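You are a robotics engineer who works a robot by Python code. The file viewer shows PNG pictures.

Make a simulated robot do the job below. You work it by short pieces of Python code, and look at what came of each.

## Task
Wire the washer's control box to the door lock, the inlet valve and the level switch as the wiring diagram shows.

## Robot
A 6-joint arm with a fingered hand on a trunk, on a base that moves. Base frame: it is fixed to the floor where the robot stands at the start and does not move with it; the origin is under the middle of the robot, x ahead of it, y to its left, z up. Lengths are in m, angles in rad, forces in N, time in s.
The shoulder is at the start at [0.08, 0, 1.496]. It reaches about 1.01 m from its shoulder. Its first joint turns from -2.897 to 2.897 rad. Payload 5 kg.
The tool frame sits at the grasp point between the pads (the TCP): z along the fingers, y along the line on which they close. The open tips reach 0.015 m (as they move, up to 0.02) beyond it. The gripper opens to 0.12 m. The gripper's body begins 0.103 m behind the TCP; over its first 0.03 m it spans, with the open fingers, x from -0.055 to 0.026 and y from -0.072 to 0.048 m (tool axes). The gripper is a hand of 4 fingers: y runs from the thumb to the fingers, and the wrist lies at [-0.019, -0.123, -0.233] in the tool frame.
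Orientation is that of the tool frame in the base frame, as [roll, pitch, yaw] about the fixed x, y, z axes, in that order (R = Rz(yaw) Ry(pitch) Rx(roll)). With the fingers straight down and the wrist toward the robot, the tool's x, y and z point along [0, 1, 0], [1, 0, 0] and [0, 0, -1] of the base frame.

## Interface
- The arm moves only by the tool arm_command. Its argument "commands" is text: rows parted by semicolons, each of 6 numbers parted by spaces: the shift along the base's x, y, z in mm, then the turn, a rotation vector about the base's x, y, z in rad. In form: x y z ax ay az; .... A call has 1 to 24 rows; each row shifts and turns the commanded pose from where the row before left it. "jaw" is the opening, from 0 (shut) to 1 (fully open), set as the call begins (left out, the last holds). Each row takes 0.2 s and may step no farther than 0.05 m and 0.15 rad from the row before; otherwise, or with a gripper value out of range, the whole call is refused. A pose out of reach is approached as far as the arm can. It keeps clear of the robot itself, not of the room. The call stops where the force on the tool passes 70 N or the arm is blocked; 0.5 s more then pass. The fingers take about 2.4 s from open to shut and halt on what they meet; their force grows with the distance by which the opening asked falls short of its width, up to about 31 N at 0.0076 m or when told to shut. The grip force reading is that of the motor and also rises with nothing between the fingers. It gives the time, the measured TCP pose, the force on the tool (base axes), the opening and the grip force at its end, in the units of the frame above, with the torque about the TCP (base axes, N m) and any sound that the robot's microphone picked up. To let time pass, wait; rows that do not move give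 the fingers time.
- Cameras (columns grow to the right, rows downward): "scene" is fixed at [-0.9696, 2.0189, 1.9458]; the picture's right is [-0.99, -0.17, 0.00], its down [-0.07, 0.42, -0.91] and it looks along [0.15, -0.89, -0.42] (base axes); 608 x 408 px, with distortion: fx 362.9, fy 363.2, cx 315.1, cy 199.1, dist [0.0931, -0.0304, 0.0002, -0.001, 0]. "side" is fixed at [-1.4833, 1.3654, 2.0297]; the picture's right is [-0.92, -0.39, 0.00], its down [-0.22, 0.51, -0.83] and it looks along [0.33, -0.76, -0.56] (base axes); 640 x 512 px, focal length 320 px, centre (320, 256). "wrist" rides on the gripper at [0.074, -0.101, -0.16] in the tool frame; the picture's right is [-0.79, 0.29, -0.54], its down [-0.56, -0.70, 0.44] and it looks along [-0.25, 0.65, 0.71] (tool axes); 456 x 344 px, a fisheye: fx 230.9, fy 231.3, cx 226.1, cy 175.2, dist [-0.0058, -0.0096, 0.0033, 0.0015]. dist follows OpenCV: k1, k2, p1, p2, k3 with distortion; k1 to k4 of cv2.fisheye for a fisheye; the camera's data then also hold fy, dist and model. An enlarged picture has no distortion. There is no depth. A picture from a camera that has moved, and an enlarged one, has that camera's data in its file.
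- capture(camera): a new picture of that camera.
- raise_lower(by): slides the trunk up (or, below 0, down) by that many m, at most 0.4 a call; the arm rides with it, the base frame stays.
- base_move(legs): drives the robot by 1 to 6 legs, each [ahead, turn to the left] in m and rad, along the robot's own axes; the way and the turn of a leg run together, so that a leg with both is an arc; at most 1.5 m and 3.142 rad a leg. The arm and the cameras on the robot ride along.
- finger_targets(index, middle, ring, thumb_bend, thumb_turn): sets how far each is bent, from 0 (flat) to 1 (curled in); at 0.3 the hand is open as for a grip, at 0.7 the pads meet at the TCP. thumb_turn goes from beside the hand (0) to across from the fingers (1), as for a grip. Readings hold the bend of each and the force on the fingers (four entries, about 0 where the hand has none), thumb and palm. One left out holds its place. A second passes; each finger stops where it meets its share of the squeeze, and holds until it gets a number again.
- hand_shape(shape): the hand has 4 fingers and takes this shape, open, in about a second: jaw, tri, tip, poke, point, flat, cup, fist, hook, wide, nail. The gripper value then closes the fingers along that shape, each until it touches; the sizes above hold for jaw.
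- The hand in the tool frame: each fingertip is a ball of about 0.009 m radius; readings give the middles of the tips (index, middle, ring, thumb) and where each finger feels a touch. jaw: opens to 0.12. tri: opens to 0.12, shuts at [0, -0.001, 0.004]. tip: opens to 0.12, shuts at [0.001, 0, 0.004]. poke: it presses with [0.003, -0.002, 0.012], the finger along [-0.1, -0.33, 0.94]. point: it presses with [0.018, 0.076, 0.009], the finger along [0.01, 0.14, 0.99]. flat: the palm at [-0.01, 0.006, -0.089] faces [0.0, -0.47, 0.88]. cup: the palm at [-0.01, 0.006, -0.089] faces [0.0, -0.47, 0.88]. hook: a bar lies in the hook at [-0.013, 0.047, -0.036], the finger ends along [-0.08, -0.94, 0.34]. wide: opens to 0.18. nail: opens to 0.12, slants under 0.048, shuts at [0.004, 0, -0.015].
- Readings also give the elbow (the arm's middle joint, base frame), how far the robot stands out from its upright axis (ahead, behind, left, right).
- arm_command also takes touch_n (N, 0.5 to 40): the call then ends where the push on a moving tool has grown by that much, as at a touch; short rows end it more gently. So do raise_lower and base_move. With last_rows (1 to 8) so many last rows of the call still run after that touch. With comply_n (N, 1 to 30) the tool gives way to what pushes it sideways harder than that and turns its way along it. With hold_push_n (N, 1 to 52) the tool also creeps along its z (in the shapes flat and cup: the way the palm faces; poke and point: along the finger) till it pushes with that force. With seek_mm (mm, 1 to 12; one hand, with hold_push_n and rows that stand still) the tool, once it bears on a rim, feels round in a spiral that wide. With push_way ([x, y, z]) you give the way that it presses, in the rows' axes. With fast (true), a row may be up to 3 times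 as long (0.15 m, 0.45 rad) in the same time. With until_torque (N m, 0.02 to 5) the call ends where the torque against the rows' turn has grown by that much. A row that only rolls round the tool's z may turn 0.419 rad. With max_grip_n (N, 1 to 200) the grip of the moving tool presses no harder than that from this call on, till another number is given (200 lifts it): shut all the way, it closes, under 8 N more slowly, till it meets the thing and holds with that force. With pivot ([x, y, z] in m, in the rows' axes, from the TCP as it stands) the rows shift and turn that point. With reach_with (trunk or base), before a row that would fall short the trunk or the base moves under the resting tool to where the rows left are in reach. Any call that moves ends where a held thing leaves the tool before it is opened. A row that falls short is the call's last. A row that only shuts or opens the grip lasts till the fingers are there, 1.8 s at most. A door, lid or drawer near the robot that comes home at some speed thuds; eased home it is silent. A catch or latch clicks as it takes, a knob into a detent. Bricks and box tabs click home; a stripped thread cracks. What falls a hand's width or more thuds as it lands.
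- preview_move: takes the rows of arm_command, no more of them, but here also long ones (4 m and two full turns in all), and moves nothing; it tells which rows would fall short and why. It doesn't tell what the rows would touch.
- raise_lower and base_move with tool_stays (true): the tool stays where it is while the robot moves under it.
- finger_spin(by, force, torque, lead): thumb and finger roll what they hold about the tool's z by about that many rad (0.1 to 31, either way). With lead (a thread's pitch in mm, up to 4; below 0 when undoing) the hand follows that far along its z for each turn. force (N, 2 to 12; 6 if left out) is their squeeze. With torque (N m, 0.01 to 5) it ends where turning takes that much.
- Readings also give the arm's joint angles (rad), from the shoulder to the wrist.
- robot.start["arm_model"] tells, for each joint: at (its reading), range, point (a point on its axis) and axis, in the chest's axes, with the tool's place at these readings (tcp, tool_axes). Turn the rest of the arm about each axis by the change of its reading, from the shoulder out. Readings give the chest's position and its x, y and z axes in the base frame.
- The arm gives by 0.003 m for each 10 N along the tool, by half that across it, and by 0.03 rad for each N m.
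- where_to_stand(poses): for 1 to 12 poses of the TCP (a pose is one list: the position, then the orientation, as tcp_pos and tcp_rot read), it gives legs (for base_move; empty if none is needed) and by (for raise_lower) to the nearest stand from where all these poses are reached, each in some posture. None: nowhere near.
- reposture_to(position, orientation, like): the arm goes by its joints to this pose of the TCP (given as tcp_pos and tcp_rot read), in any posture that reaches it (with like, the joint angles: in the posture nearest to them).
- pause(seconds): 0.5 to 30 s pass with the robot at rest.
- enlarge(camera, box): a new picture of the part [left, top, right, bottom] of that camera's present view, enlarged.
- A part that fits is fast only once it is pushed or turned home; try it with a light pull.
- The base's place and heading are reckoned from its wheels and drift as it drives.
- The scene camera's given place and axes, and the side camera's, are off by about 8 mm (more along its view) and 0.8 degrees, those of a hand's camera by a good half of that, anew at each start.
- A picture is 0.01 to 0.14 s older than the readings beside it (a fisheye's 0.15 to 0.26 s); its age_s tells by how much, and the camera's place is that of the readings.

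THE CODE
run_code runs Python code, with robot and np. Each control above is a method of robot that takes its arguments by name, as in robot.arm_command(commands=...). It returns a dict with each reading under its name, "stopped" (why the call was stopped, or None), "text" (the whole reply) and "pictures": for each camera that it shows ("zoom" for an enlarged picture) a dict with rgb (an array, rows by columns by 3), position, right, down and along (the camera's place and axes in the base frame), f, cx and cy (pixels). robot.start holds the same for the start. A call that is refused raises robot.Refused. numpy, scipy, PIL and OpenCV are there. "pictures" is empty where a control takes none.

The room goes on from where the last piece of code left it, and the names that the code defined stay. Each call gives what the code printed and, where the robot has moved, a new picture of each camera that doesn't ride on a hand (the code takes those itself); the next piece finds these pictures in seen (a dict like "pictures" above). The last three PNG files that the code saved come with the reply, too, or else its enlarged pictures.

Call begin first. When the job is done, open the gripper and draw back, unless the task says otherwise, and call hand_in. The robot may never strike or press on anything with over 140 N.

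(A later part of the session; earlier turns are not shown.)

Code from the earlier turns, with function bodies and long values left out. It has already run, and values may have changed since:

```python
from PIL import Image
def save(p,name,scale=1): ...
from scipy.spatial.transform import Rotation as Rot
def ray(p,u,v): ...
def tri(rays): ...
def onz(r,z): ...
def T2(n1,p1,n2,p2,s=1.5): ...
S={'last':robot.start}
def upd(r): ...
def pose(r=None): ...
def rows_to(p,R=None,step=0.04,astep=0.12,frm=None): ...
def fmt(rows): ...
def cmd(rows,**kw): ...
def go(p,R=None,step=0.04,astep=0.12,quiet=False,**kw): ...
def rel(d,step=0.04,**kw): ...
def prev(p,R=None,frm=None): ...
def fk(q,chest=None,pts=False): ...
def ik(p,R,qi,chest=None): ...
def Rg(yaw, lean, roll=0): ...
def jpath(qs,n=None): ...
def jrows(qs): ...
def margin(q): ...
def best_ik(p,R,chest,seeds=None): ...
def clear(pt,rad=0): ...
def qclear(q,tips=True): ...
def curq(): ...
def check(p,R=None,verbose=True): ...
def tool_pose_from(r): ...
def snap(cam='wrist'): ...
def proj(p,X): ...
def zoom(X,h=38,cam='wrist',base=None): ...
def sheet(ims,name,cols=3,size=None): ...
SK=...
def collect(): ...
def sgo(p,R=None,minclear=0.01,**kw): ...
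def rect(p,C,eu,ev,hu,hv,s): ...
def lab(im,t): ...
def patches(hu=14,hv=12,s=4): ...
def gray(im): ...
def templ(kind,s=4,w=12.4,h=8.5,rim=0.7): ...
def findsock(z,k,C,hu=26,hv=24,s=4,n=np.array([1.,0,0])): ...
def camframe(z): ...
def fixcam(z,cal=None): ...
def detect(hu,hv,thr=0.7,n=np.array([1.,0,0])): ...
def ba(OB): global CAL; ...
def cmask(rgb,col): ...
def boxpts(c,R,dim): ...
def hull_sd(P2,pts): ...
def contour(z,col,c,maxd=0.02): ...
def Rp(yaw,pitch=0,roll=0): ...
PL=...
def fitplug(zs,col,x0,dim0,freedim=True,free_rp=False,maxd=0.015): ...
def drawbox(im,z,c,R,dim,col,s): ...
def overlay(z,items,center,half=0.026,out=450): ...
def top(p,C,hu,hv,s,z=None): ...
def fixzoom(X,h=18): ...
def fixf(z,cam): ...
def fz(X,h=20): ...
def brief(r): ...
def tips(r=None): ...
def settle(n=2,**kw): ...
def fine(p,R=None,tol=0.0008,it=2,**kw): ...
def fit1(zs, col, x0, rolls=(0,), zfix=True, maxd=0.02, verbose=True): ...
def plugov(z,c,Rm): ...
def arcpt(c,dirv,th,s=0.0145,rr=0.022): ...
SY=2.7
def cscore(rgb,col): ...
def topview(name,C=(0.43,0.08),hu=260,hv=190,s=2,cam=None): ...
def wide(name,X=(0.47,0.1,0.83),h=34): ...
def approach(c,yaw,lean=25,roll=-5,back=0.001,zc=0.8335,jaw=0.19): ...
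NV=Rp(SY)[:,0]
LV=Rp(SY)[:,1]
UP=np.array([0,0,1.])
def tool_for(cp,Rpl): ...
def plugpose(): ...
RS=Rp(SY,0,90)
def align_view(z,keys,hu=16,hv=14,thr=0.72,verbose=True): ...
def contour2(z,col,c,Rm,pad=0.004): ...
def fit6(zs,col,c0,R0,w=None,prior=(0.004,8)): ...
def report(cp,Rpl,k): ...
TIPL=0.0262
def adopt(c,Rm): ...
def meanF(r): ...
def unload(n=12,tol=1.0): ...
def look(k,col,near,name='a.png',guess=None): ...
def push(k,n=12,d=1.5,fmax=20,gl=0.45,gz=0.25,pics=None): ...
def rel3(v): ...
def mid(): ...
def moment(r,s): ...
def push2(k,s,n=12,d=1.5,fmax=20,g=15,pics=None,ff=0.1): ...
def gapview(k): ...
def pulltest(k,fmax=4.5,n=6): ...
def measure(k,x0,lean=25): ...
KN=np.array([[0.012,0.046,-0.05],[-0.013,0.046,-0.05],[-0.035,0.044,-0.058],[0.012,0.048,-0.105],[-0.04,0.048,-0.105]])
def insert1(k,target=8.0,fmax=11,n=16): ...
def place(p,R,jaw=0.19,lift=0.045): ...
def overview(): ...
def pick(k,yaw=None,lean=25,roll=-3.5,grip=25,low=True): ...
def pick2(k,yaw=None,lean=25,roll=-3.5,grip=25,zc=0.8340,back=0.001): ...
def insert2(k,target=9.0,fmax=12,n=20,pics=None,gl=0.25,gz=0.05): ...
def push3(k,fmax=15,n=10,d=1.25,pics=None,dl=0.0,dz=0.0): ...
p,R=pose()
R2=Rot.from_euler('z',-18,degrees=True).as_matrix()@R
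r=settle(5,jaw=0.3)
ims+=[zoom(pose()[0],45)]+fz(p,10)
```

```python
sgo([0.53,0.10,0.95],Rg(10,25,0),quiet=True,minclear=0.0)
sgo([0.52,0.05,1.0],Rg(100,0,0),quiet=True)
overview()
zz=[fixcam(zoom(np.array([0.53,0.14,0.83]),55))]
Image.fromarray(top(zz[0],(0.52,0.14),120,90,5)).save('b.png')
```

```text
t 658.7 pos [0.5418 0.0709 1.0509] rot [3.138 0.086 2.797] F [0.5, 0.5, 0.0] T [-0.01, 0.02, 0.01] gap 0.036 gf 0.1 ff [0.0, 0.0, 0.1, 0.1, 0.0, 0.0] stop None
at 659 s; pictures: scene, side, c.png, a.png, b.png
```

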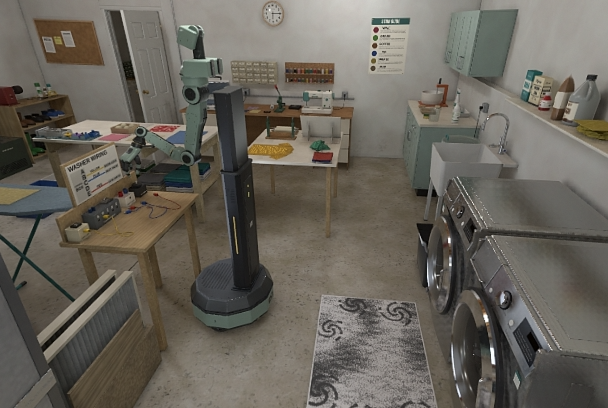

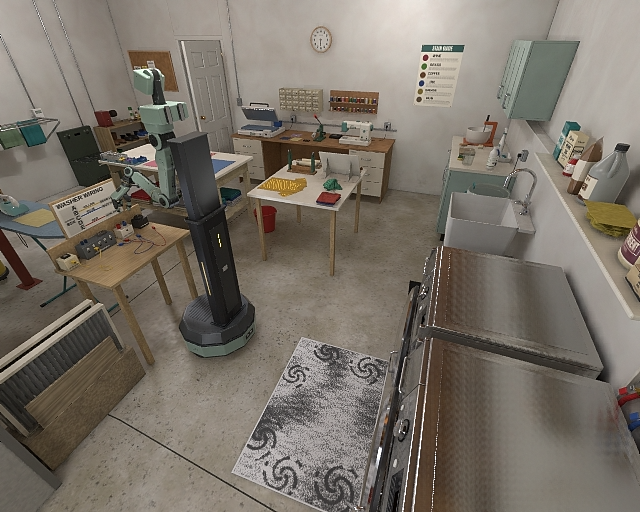

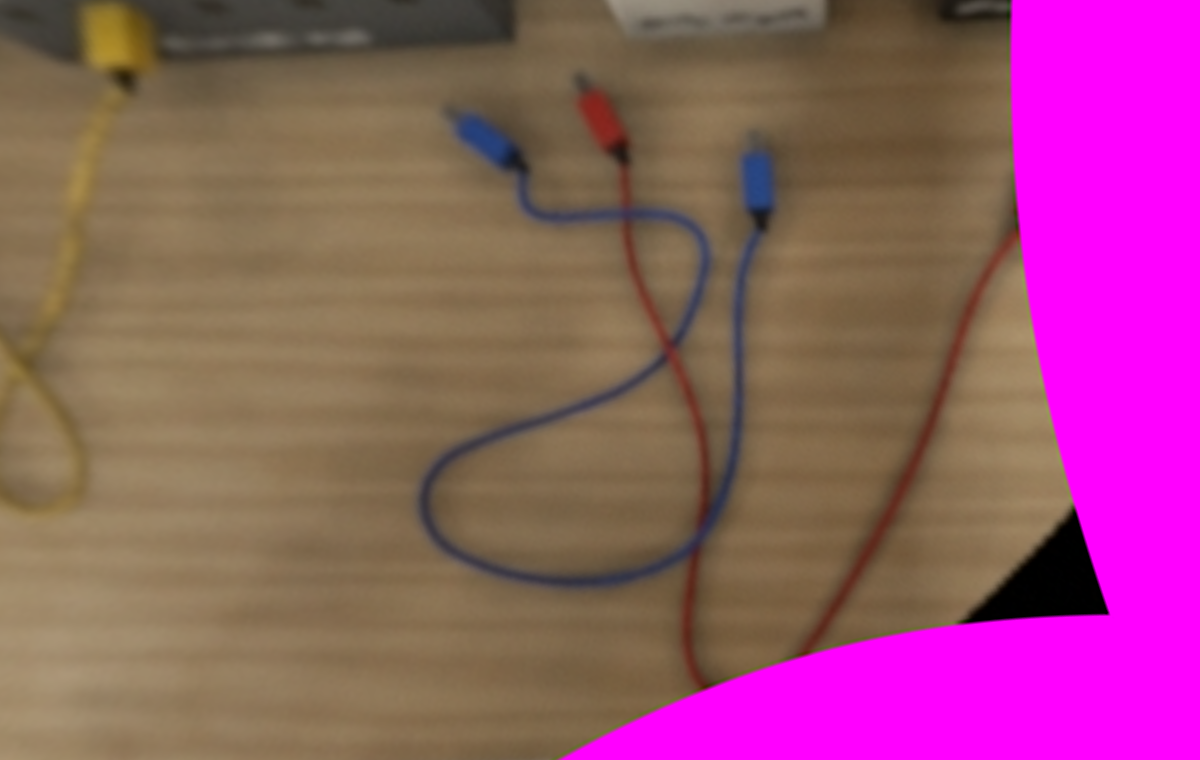

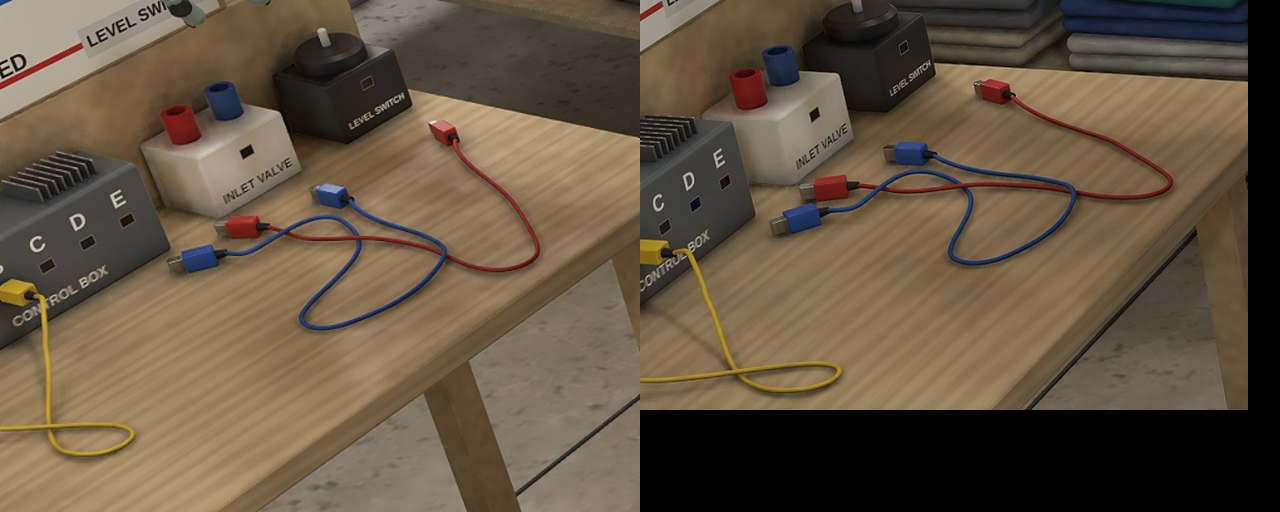

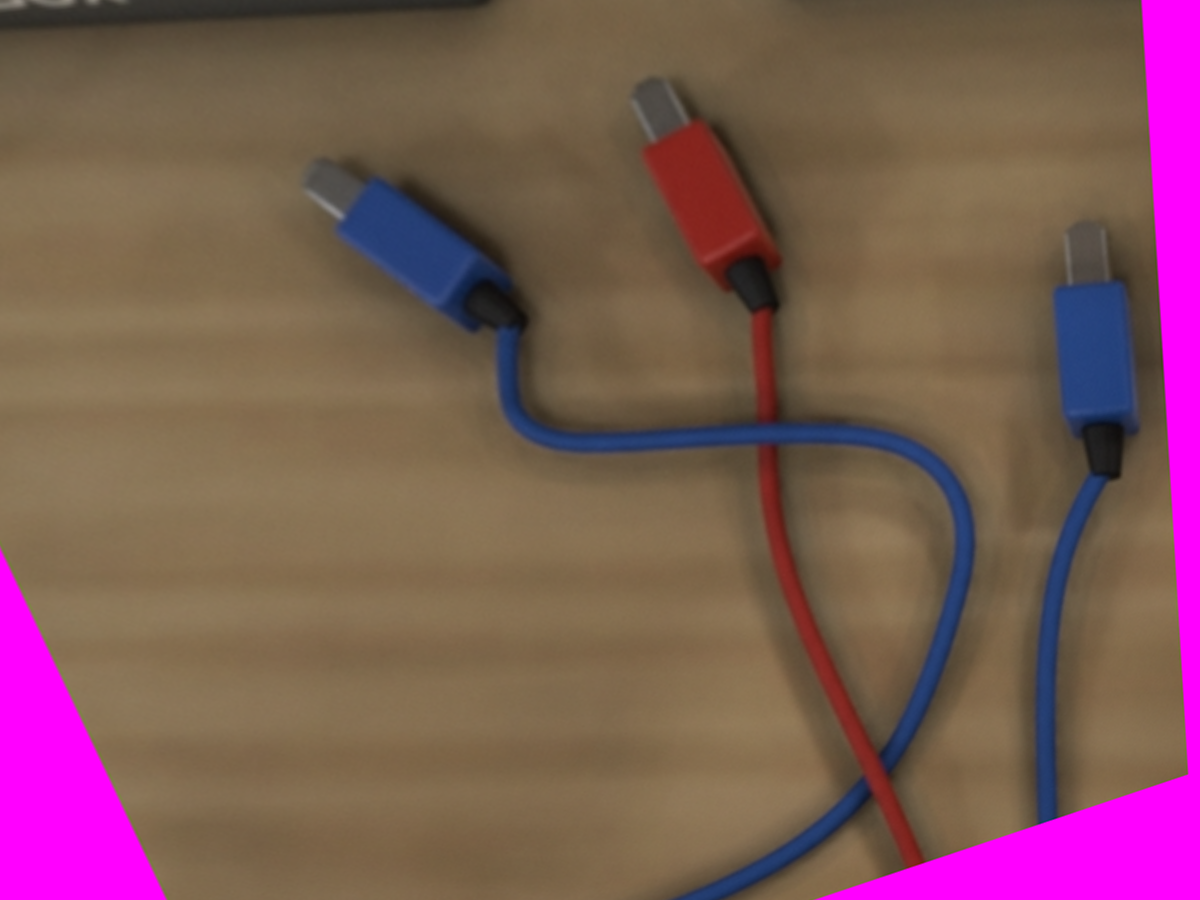

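```python
PL['r1']=[0.567,0.117,0.8312,26]
sgo([0.52,0.05,1.0],Rg(100,0,0),quiet=True)
sgo([0.53,0.14,0.94],Rg(50,25,-3.5))
check([0.556,0.173,0.84],Rg(48,25,-3.5))
o=measure('b1',[0.557,0.175,0.8312,52])
```

```text
t 663.8 pos [0.5299 0.1408 0.9391] rot [ 3.075 -0.432  0.902] F [-0.2, 0.2, 0.3] T [0.01, 0.01, 0.04] gap 0.036 gf 0.1 ff [0.1, 0.0, 0.0, 0.0, 0.0, 0.0] stop None
check err 0.0000 margin 0.85 clear -0.008 elbow x 0.06 [-0.54 -0.03  0.    1.37 -0.75 -0.86  1.77]
 roll 0 cost 8.1 [ 0.5538  0.1726  0.8312 52.762 ] med 0.4 1
 roll 0 cost 5.6 [ 0.5563  0.1718  0.8312 52.82  ] med 0.37 1
 roll 0 cost 28.2 [ 0.5544  0.1724  0.8312 53.15  ] med 0.91 2
 roll 90 cost 31.3 [ 0.5551  0.1721  0.8296 52.5755] med 1.16 2
at 669 s; pictures: scene, side, m.png
```

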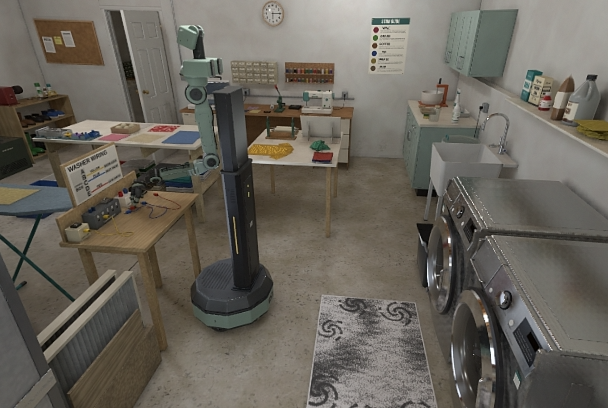

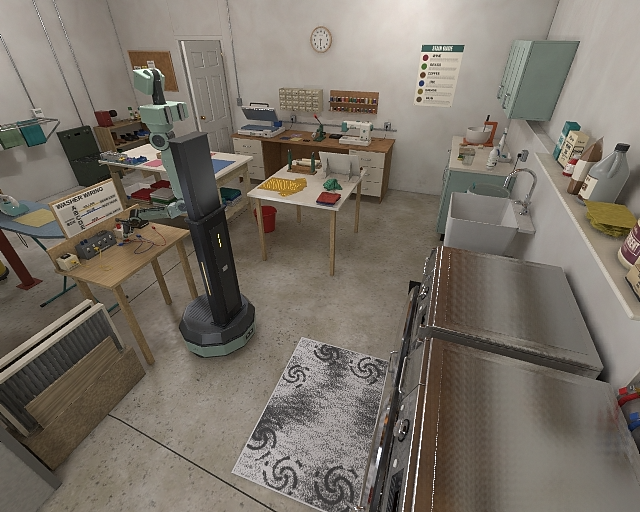

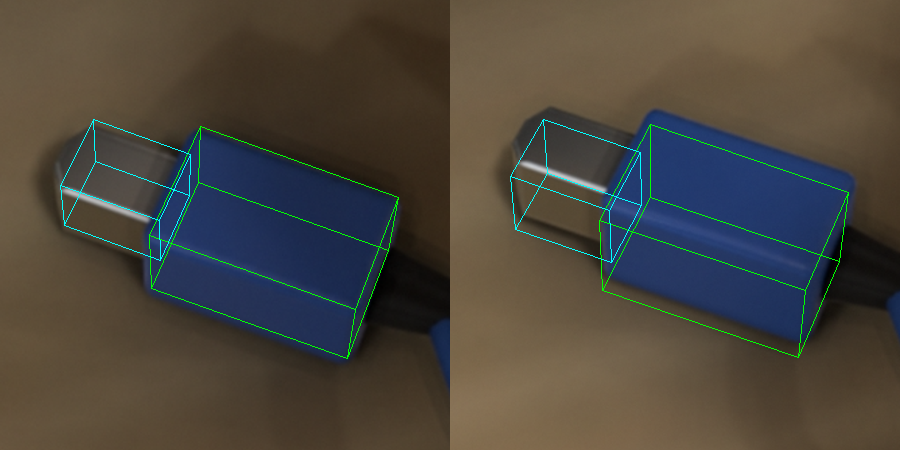

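```python
PL['b1']=[0.5556,0.172,0.8312,52.8]
pick2('b1',zc=0.8345,grip=25,back=0.002,lift=0.02)
r=settle(5); brief(r); print(r['fingertips'])
```

```text
t 674.0 pos [0.5531 0.168  0.855 ] rot [ 3.077 -0.436  0.877] F [-0.9, -0.1, 0.3] T [-0.01, 0.02, -0.02] gap 0.0214 gf 0.1 ff [0.0, 0.1, 0.1, 0.1, 0.0, 0.0] stop None
   >> mean force: [0.23, -0.23, -0.44]
t 676.2 pos [0.5523 0.1669 0.8379] rot [ 3.077 -0.435  0.879] F [0.0, 0.2, 0.0] T [0.01, 0.02, 0.02] gap 0.0214 gf 0.1 ff [0.0, 0.0, 0.0, 0.1, 0.0, 0.0] stop None
   >> mean force: [0.22, 0.0, 0.15]
tips [0.5695 0.1558 0.8357 0.5385 0.1813 0.834 ] want [0.5543 0.1705 0.8345]
t 678.9 pos [0.5522 0.1669 0.8381] rot [ 3.077 -0.435  0.879] F [0.1, 0.1, -0.1] T [-0.02, 0.0, 0.0] gap 0.0085 gf 24.9 ff [23.4, 0.1, 0.0, 0.0, 23.5, 0.0] stop None
   >> mean force: [-0.12, -0.31, 0.26] | touch: [[0.0009, 0.0069, 0.0038], -, -, [0.0003, -0.0063, 0.0042]]
[[0.0027, 0.0126, 0.0048], [-0.0104, -0.0031, -0.0688], [-0.033, -0.006, -0.0774], [-0.001, -0.0132, 0.0026]] [0.5648 0.1619 0.8356 0.5425 0.1756 0.8346]
pinch yaw 58.2 plug yaw 52.8 offset [-2.2 -3.1  3.9]
t 680.1 pos [0.5496 0.1656 0.8585] rot [ 3.077 -0.434  0.878] F [0.0, 0.1, -0.8] T [0.02, 0.0, -0.01] gap 0.0086 gf 25.1 ff [24.1, 0.1, 0.0, 0.0, 24.0, 0.0] stop None
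   >> touch: [[0.0014, 0.0073, 0.0038], -, -, [0.0007, -0.007, 0.0041]]
t 680.5 pos [0.5499 0.1659 0.8585] rot [ 3.077 -0.434  0.878] F [-0.8, 0.1, -0.1] T [0.01, -0.02, -0.02] gap 0.0086 gf 25.0 ff [23.9, 0.1, 0.0, 0.0, 24.1, 0.0] stop None
   >> mean force: [-0.51, 0.25, -0.18] | touch: [[0.0012, 0.0065, 0.0039], -, -, [0.0008, -0.0067, 0.004]]
t 681.6 pos [0.55   0.1659 0.8586] rot [ 3.075 -0.434  0.88 ] F [-0.8, 0.8, 0.1] T [-0.01, 0.0, -0.02] gap 0.0086 gf 25.2 ff [23.9, 0.0, 0.0, 0.0, 24.0, 0.0] stop None
   >> mean force: [0.07, 0.0, -0.08] | touch: [[0.0012, 0.0078, 0.0038], -, -, [0.0008, -0.0068, 0.004]]
[[0.0027, 0.0126, 0.0048], [-0.0101, -0.0021, -0.0692], [-0.0329, -0.0043, -0.0778], [-0.0002, -0.0132, 0.0026]]
at 682 s; pictures: scene, side, a.png
```

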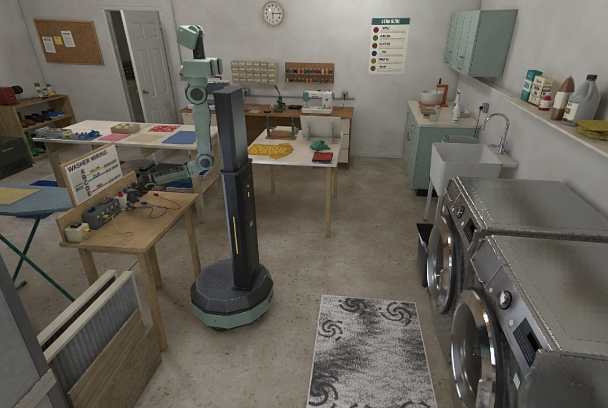

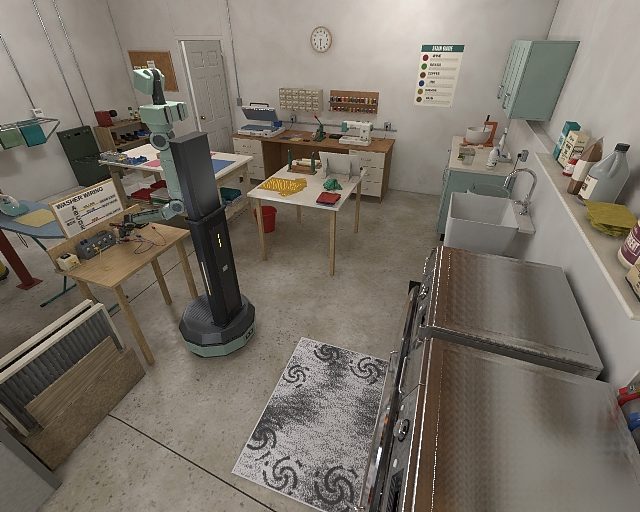

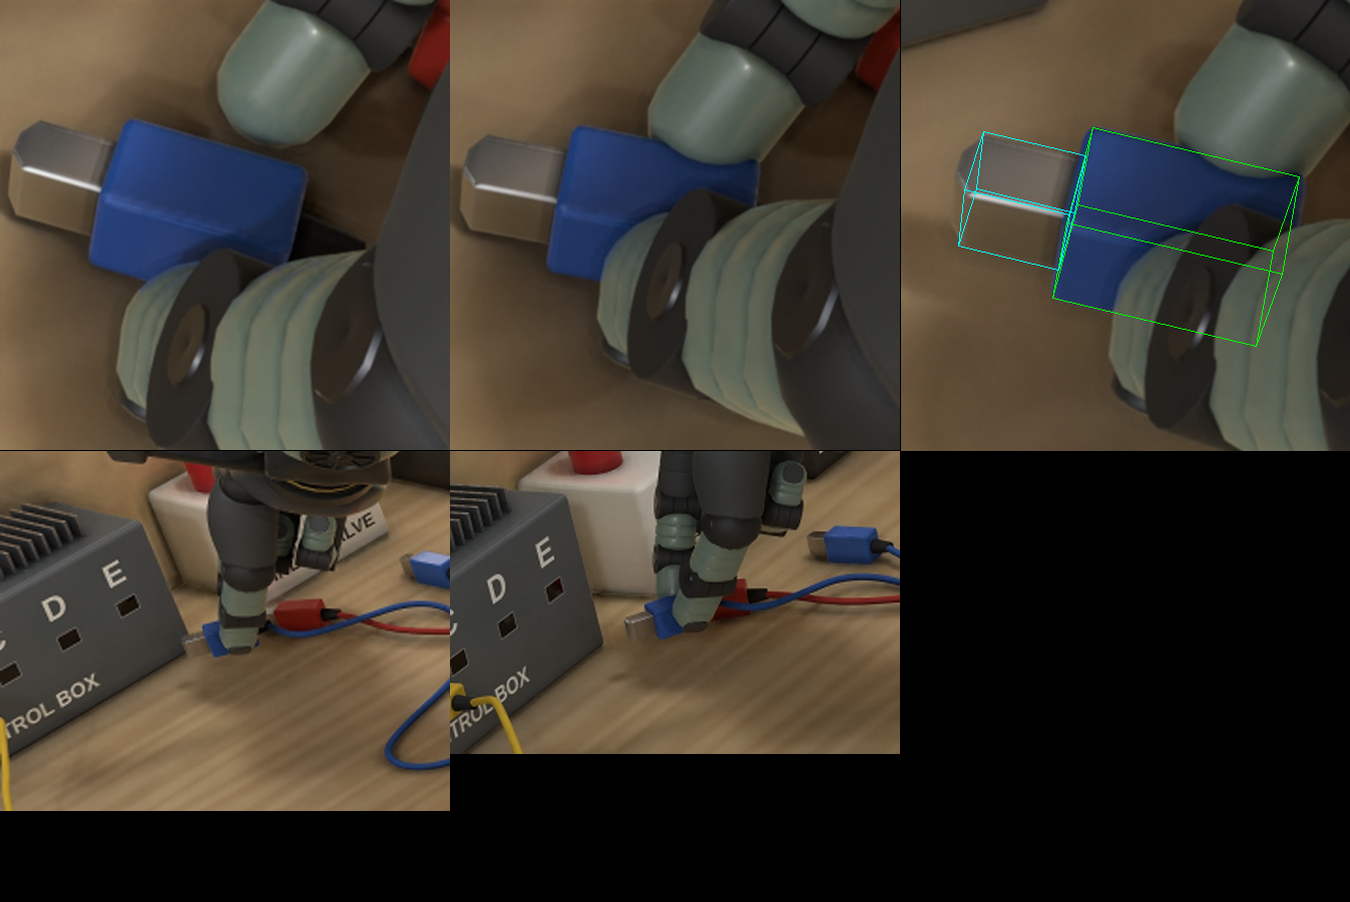

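```python
sgo([0.50,0.19,0.866],Rg(45,25,-3.5),step=0.008,minclear=-0.02,quiet=True)
sgo([0.47,0.24,0.87],Rg(35,25,-3.5),step=0.008,minclear=-0.02)
wide('a.png',(0.48,0.17,0.83),32)
sgo([0.49,0.285,0.885],Rg(20,25,-3.5),step=0.008,minclear=-0.02)
wide('c.png',(0.48,0.17,0.83),32)
```

```text
t 685.4 pos [0.4677 0.2411 0.8701] rot [ 3.07  -0.43   0.642] F [-0.2, 0.3, 0.2] T [0.01, 0.04, -0.01] gap 0.009 gf 24.9 ff [24.4, 0.0, 0.0, 0.0, 24.3, 0.0] stop None
   >> touch: [[0.0035, 0.0073, 0.0036], -, -, [0.0032, -0.0071, 0.0044]]
t 687.2 pos [0.4912 0.2835 0.884 ] rot [ 3.077 -0.437  0.374] F [-0.2, 0.2, -0.2] T [0.0, 0.04, -0.04] gap 0.009 gf 25.4 ff [24.4, 0.0, 0.0, 0.0, 24.3, 0.1] stop None
   >> touch: [[0.0034, 0.0067, 0.0038], -, -, [0.0034, -0.0068, 0.0037]]
at 687 s; pictures: scene, side, a.png, c.png
```

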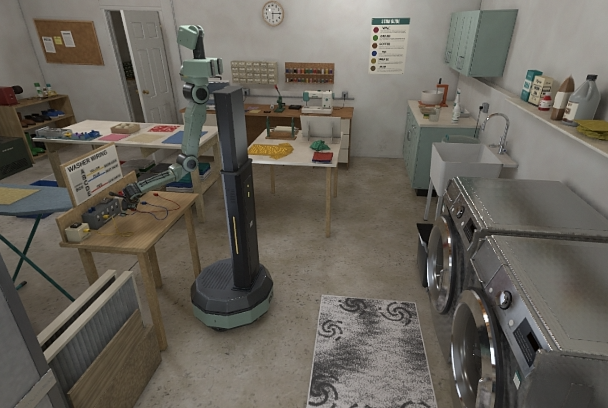

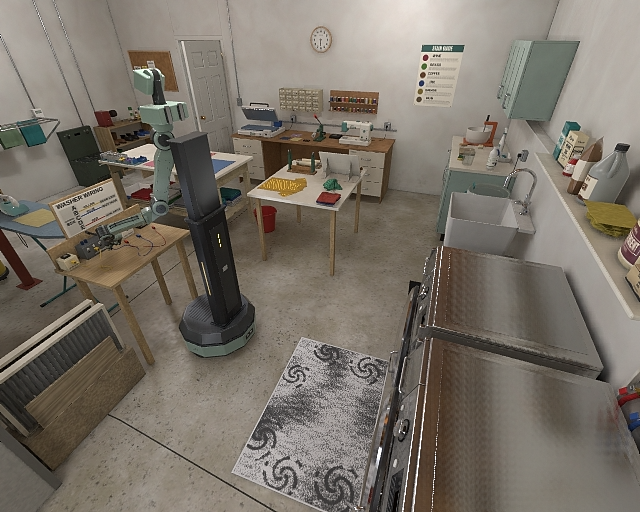

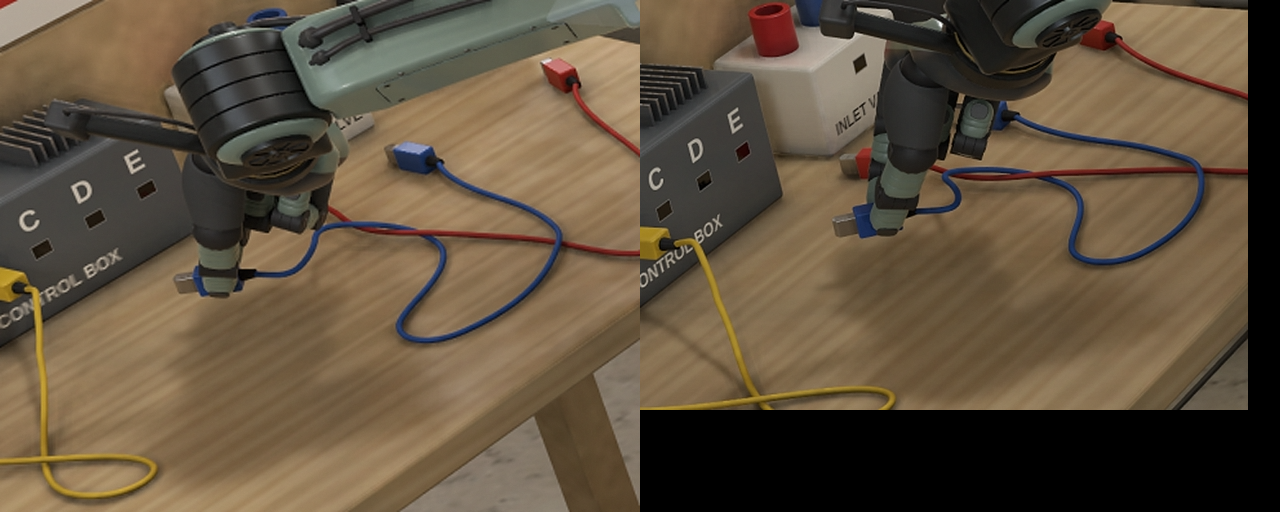

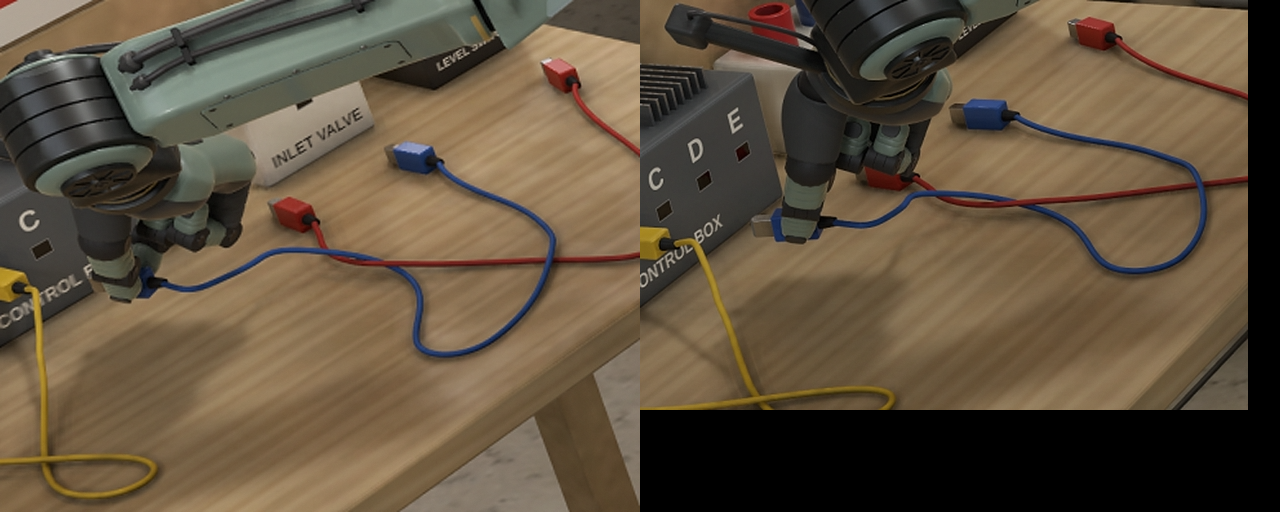

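```python
k='C'
pt,Rt=tool_for(SK[k]-NV*(TIPL+0.02)+UP*0.012,RS)
print(pt,'knuckles',(KN@Rt.T+pt).round(3))
sgo([0.50,0.275,0.895],Rg(15,25,20),step=0.008,astep=0.08,quiet=True,minclear=-0.02)
sgo([0.515,0.27,0.91],Rt,step=0.008,astep=0.08,minclear=-0.02)
wide('c.png',(0.52,0.2,0.84),26)
```

```text
[0.55   0.2677 0.8831] knuckles [[0.537 0.214 0.842]
 [0.514 0.223 0.844]
 [0.491 0.225 0.849]
 [0.516 0.163 0.846]
 [0.468 0.183 0.851]]
t 692.6 pos [0.5157 0.2715 0.9082] rot [-1.674  0.095 -0.384] F [-0.2, -0.9, 0.0] T [0.01, 0.02, 0.01] gap 0.0088 gf 25.7 ff [23.8, 0.0, 0.1, 0.0, 23.5, 0.1] stop None
   >> touch: [[0.0044, 0.0069, 0.0041], -, -, [0.0028, -0.0069, 0.0051]]
at 693 s; pictures: scene, side, c.png
```

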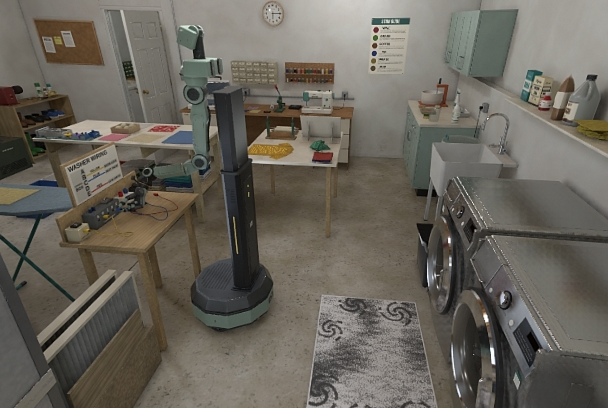

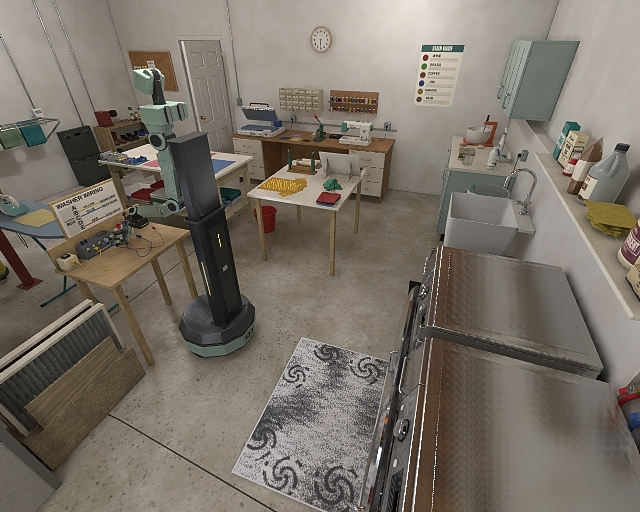

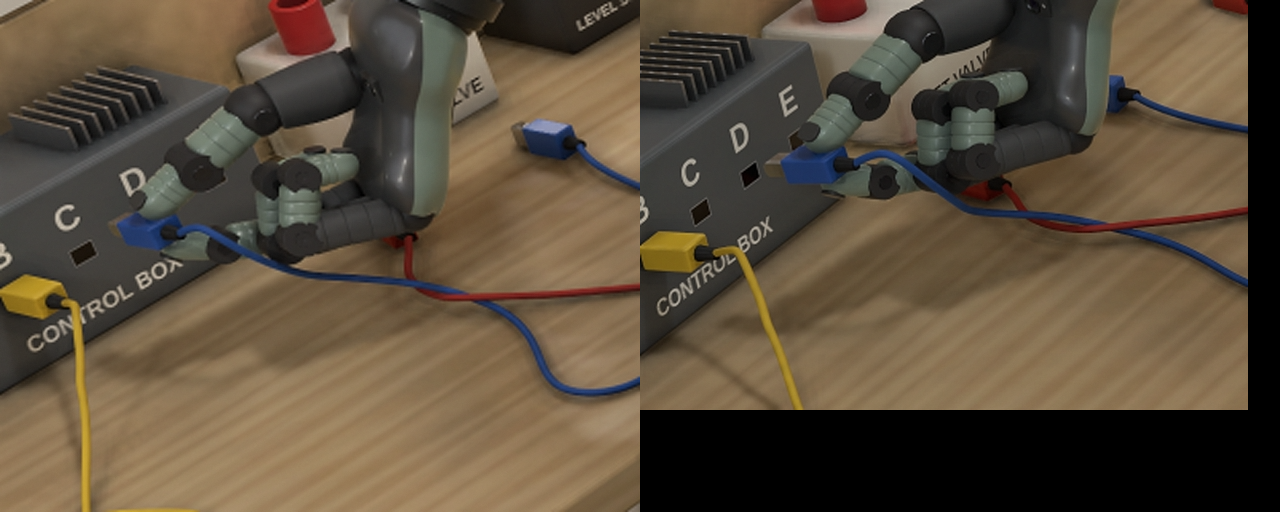

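```python
zs=fz(np.array((0.52,0.2,0.84)),26)
def onplane(z,u,v,h=0.831):
    d=np.array(z['along'])+np.array(z['right'])*(u-z['cx'])/z['f']+np.array(z['down'])*(v-z['cy'])/z['f']
    o=np.array(z['position']); return o+d*(h-o[2])/d[2]
print(zs[0]['rgb'].shape,zs[1]['rgb'].shape)
print('boot end',onplane(zs[0],411,240),onplane(zs[1],1003-640,186))
print('hook',onplane(zs[0],412,282,0.83),onplane(zs[1],1022-640,214,0.83))
print('b2 boot',onplane(zs[0],580,146),onplane(zs[1],1133-640,95))
pi,Ri=tool_for(SK[k]-NV*(0.012),Rp(SY,0,94)); print((KN@Ri.T+pi).round(3))
```

```text
(512, 640, 3) (410, 608, 3)
boot end [0.5151 0.1554 0.831 ] [0.5201 0.1536 0.831 ]
hook [0.4785 0.186  0.83  ] [0.492  0.1792 0.83  ]
b2 boot [0.5122 0.0405 0.831 ] [0.5146 0.0392 0.831 ]
[[0.571 0.219 0.826]
 [0.548 0.228 0.829]
 [0.525 0.229 0.834]
 [0.55  0.168 0.826]
 [0.502 0.187 0.833]]
at 693 s; pictures: 1476_zoom.png, 1477_zoom.png
```

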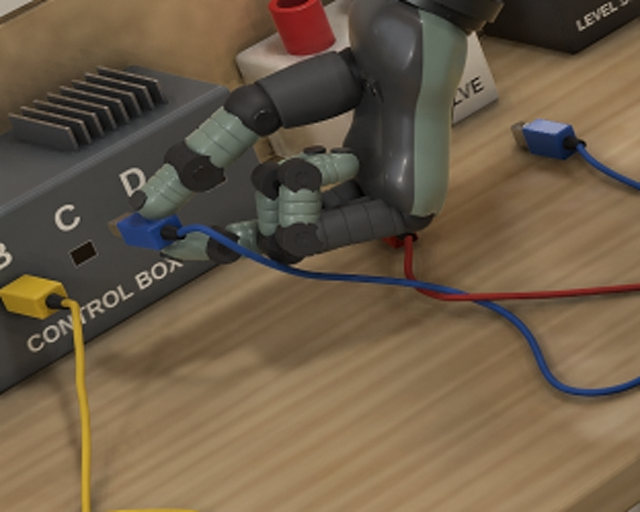

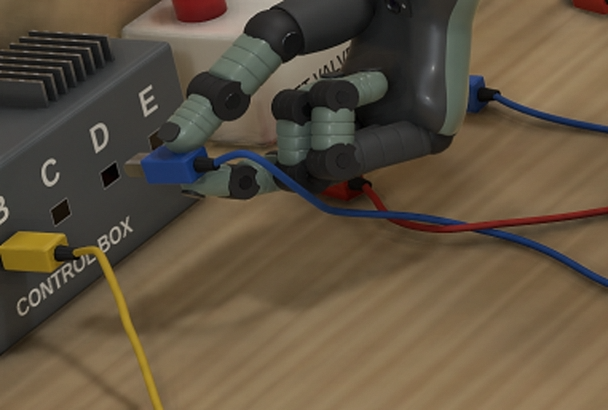

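```python
r=go(pt+UP*0.008,Rt,step=0.006,touch_n=3)
r=go(pt+UP*0.002,Rt,step=0.003,touch_n=3); r=settle(3); brief(r)
c,Rm=look('C','b',['C','D','E'])
wide('c.png',(0.53,0.19,0.84),20)
```

```text
t 694.5 pos [0.5511 0.267  0.892 ] rot [-1.685  0.1   -0.391] F [0.3, 0.5, -0.3] T [0.03, 0.02, 0.05] gap 0.0089 gf 24.4 ff [24.0, 0.0, 0.0, 0.1, 23.7, 0.0] stop None
   >> touch: [[0.0036, 0.0065, 0.0037], -, -, [0.003, -0.0067, 0.0038]]
t 695.5 pos [0.5488 0.2681 0.8842] rot [-1.685  0.098 -0.394] F [0.6, 0.0, -1.2] T [-0.01, 0.02, -0.01] gap 0.0093 gf 24.5 ff [23.8, 0.0, 0.0, 0.1, 23.6, 0.0] stop None
   >> touch: [[0.0037, 0.0073, 0.0038], -, -, [0.0033, -0.0071, 0.0035]]
t 696.6 pos [0.5492 0.2667 0.8844] rot [-1.678  0.095 -0.39 ] F [-0.1, -0.1, -0.1] T [-0.03, 0.01, 0.02] gap 0.0088 gf 24.8 ff [24.3, 0.1, 0.1, 0.1, 24.1, 0.0] stop None
   >> mean force: [0.18, 0.08, -0.11] | touch: [[0.0015, 0.0075, 0.004], -, -, [0.0019, -0.0065, 0.0043]]
  view [('C', 0.74, [-1.1, -1.4, -2.4])]
  view [('C', 0.86, [0.1, 0.4, -0.2])]
  view [('C', 0.88, [0.1, -0.1, 0.3]), ('D', 0.87, [0.1, 0.1, 0.0])]
fit delta [-0.6  4.2  0.2 -3.1  5.6  0.4  1. ] med 0.15
nominal: tip vs socket (along,left,up) mm [-20.8  -1.   13.4] rot err (roll,pitch-down,yaw-left) deg [ 0.1 -0.1 -0. ]
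seen:    tip vs socket (along,left,up) mm [-21.3   3.4  11. ] rot err (roll,pitch-down,yaw-left) deg [-2.8  5.6  0.4]
at 697 s; pictures: scene, side, a.png, c.png
```

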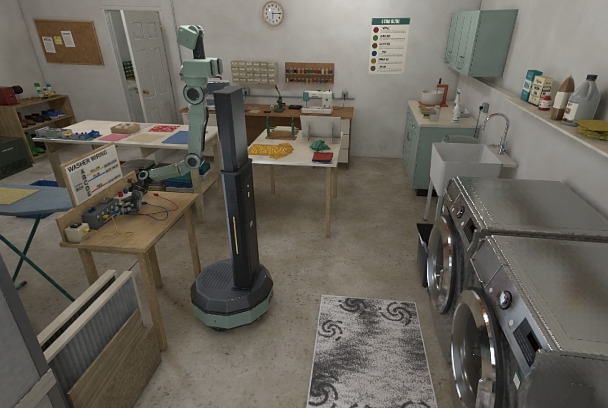

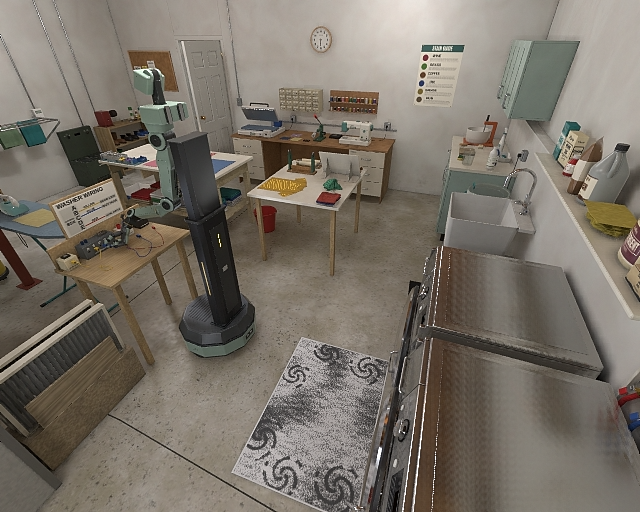

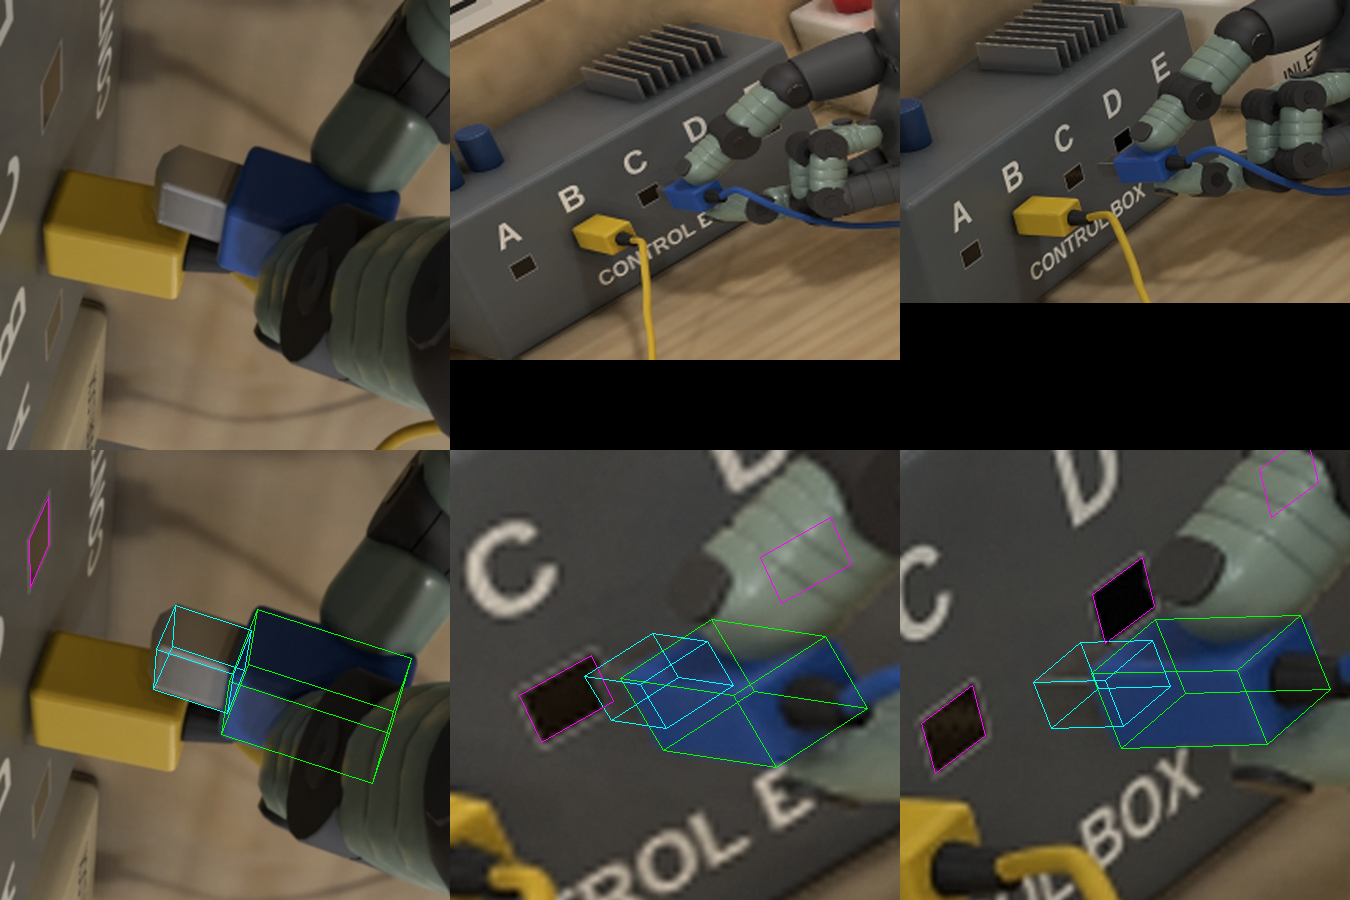

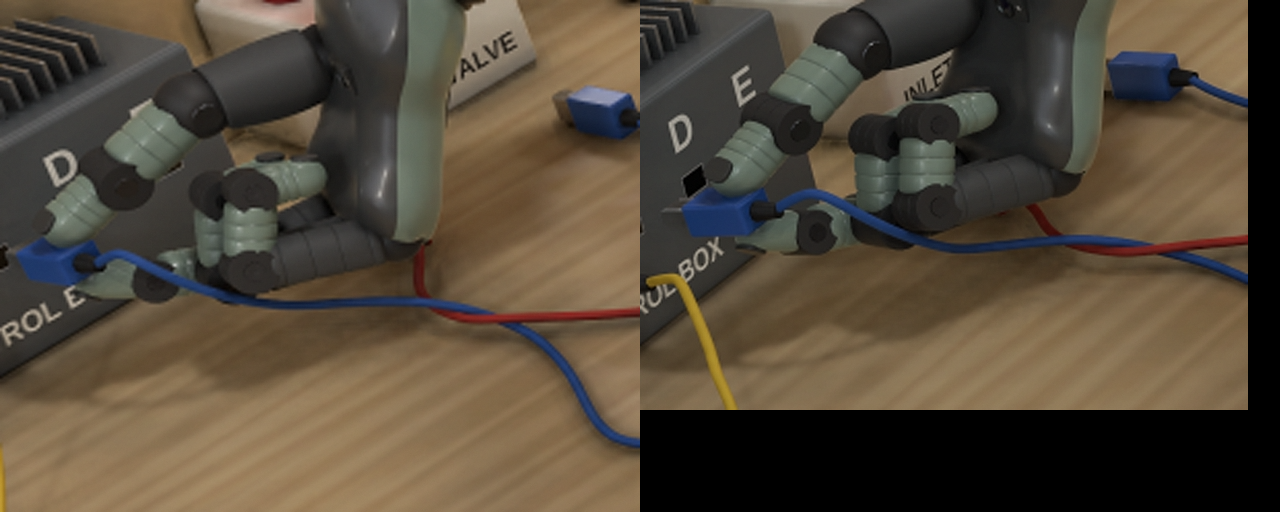

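```python
adopt(c,Rm)
for pit,ro in [(0,90),(-2.5,90),(-2.5,89),(-4,89)]:
    p1,R1=tool_for(SK[k]-NV*(TIPL+0.007)+UP*np.sin(np.radians(-pit))*TIPL,Rp(SY,pit,ro))
    print(pit,ro,p1.round(4),(KN@R1.T+p1).round(3).tolist())
print(S['last']['fingertips'])
```

```text
0 90 [0.5635 0.2642 0.8698] [[0.554, 0.213, 0.825], [0.531, 0.223, 0.825], [0.508, 0.224, 0.828], [0.533, 0.162, 0.824], [0.485, 0.182, 0.825]]
-2.5 90 [0.5635 0.2642 0.8712] [[0.552, 0.213, 0.826], [0.529, 0.222, 0.828], [0.506, 0.223, 0.832], [0.531, 0.162, 0.827], [0.483, 0.182, 0.83]]
-2.5 89 [0.5635 0.2642 0.8713] [[0.552, 0.212, 0.828], [0.529, 0.222, 0.829], [0.506, 0.223, 0.833], [0.531, 0.161, 0.829], [0.483, 0.181, 0.832]]
-4 89 [0.5635 0.2642 0.8722] [[0.551, 0.212, 0.829], [0.528, 0.222, 0.831], [0.505, 0.223, 0.835], [0.53, 0.161, 0.83], [0.482, 0.181, 0.835]]
[[0.0018, 0.0128, 0.005], [-0.011, -0.0021, -0.0699], [-0.0329, -0.0043, -0.0778], [0.0016, -0.0147, 0.0025]]
at 697 s; pictures: none, as the robot has not moved
```

```python
pit,ro=-2.5,89.5
p1,R1=tool_for(SK[k]-NV*(TIPL+0.008)+UP*np.sin(np.radians(-pit))*TIPL,Rp(SY,pit,ro))
r=go(p1+LV*0.018+UP*0.016,R1,step=0.004,astep=0.03,touch_n=3,quiet=True)
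ims=fz(np.array([0.54,0.2,0.845]),18)
r=go(p1+LV*0.018+UP*0.001,R1,step=0.002,touch_n=2.5); r=settle(3); brief(r)
ims+=fz(np.array([0.54,0.2,0.845]),18)
sheet(ims,'c.png',2)
```

```text
t 700.2 pos [0.5616 0.2824 0.8735] rot [-1.616  0.059 -0.392] F [0.4, -0.5, -1.1] T [-0.02, 0.02, 0.0] gap 0.0088 gf 25.0 ff [24.6, 0.0, 0.0, 0.0, 24.3, 0.0] stop None
   >> touch: [[0.002, 0.0074, 0.0042], -, -, [0.0008, -0.0063, 0.0043]]
t 700.9 pos [0.5615 0.2823 0.8735] rot [-1.615  0.057 -0.395] F [0.8, -0.7, 0.1] T [0.01, 0.02, 0.0] gap 0.0088 gf 25.2 ff [24.5, 0.0, 0.0, 0.0, 24.5, 0.0] stop None
   >> mean force: [-0.04, 0.29, -0.28] | touch: [[0.0023, 0.0064, 0.0038], -, -, [0.0012, -0.0072, 0.0038]]
at 701 s; pictures: scene, side, c.png
```

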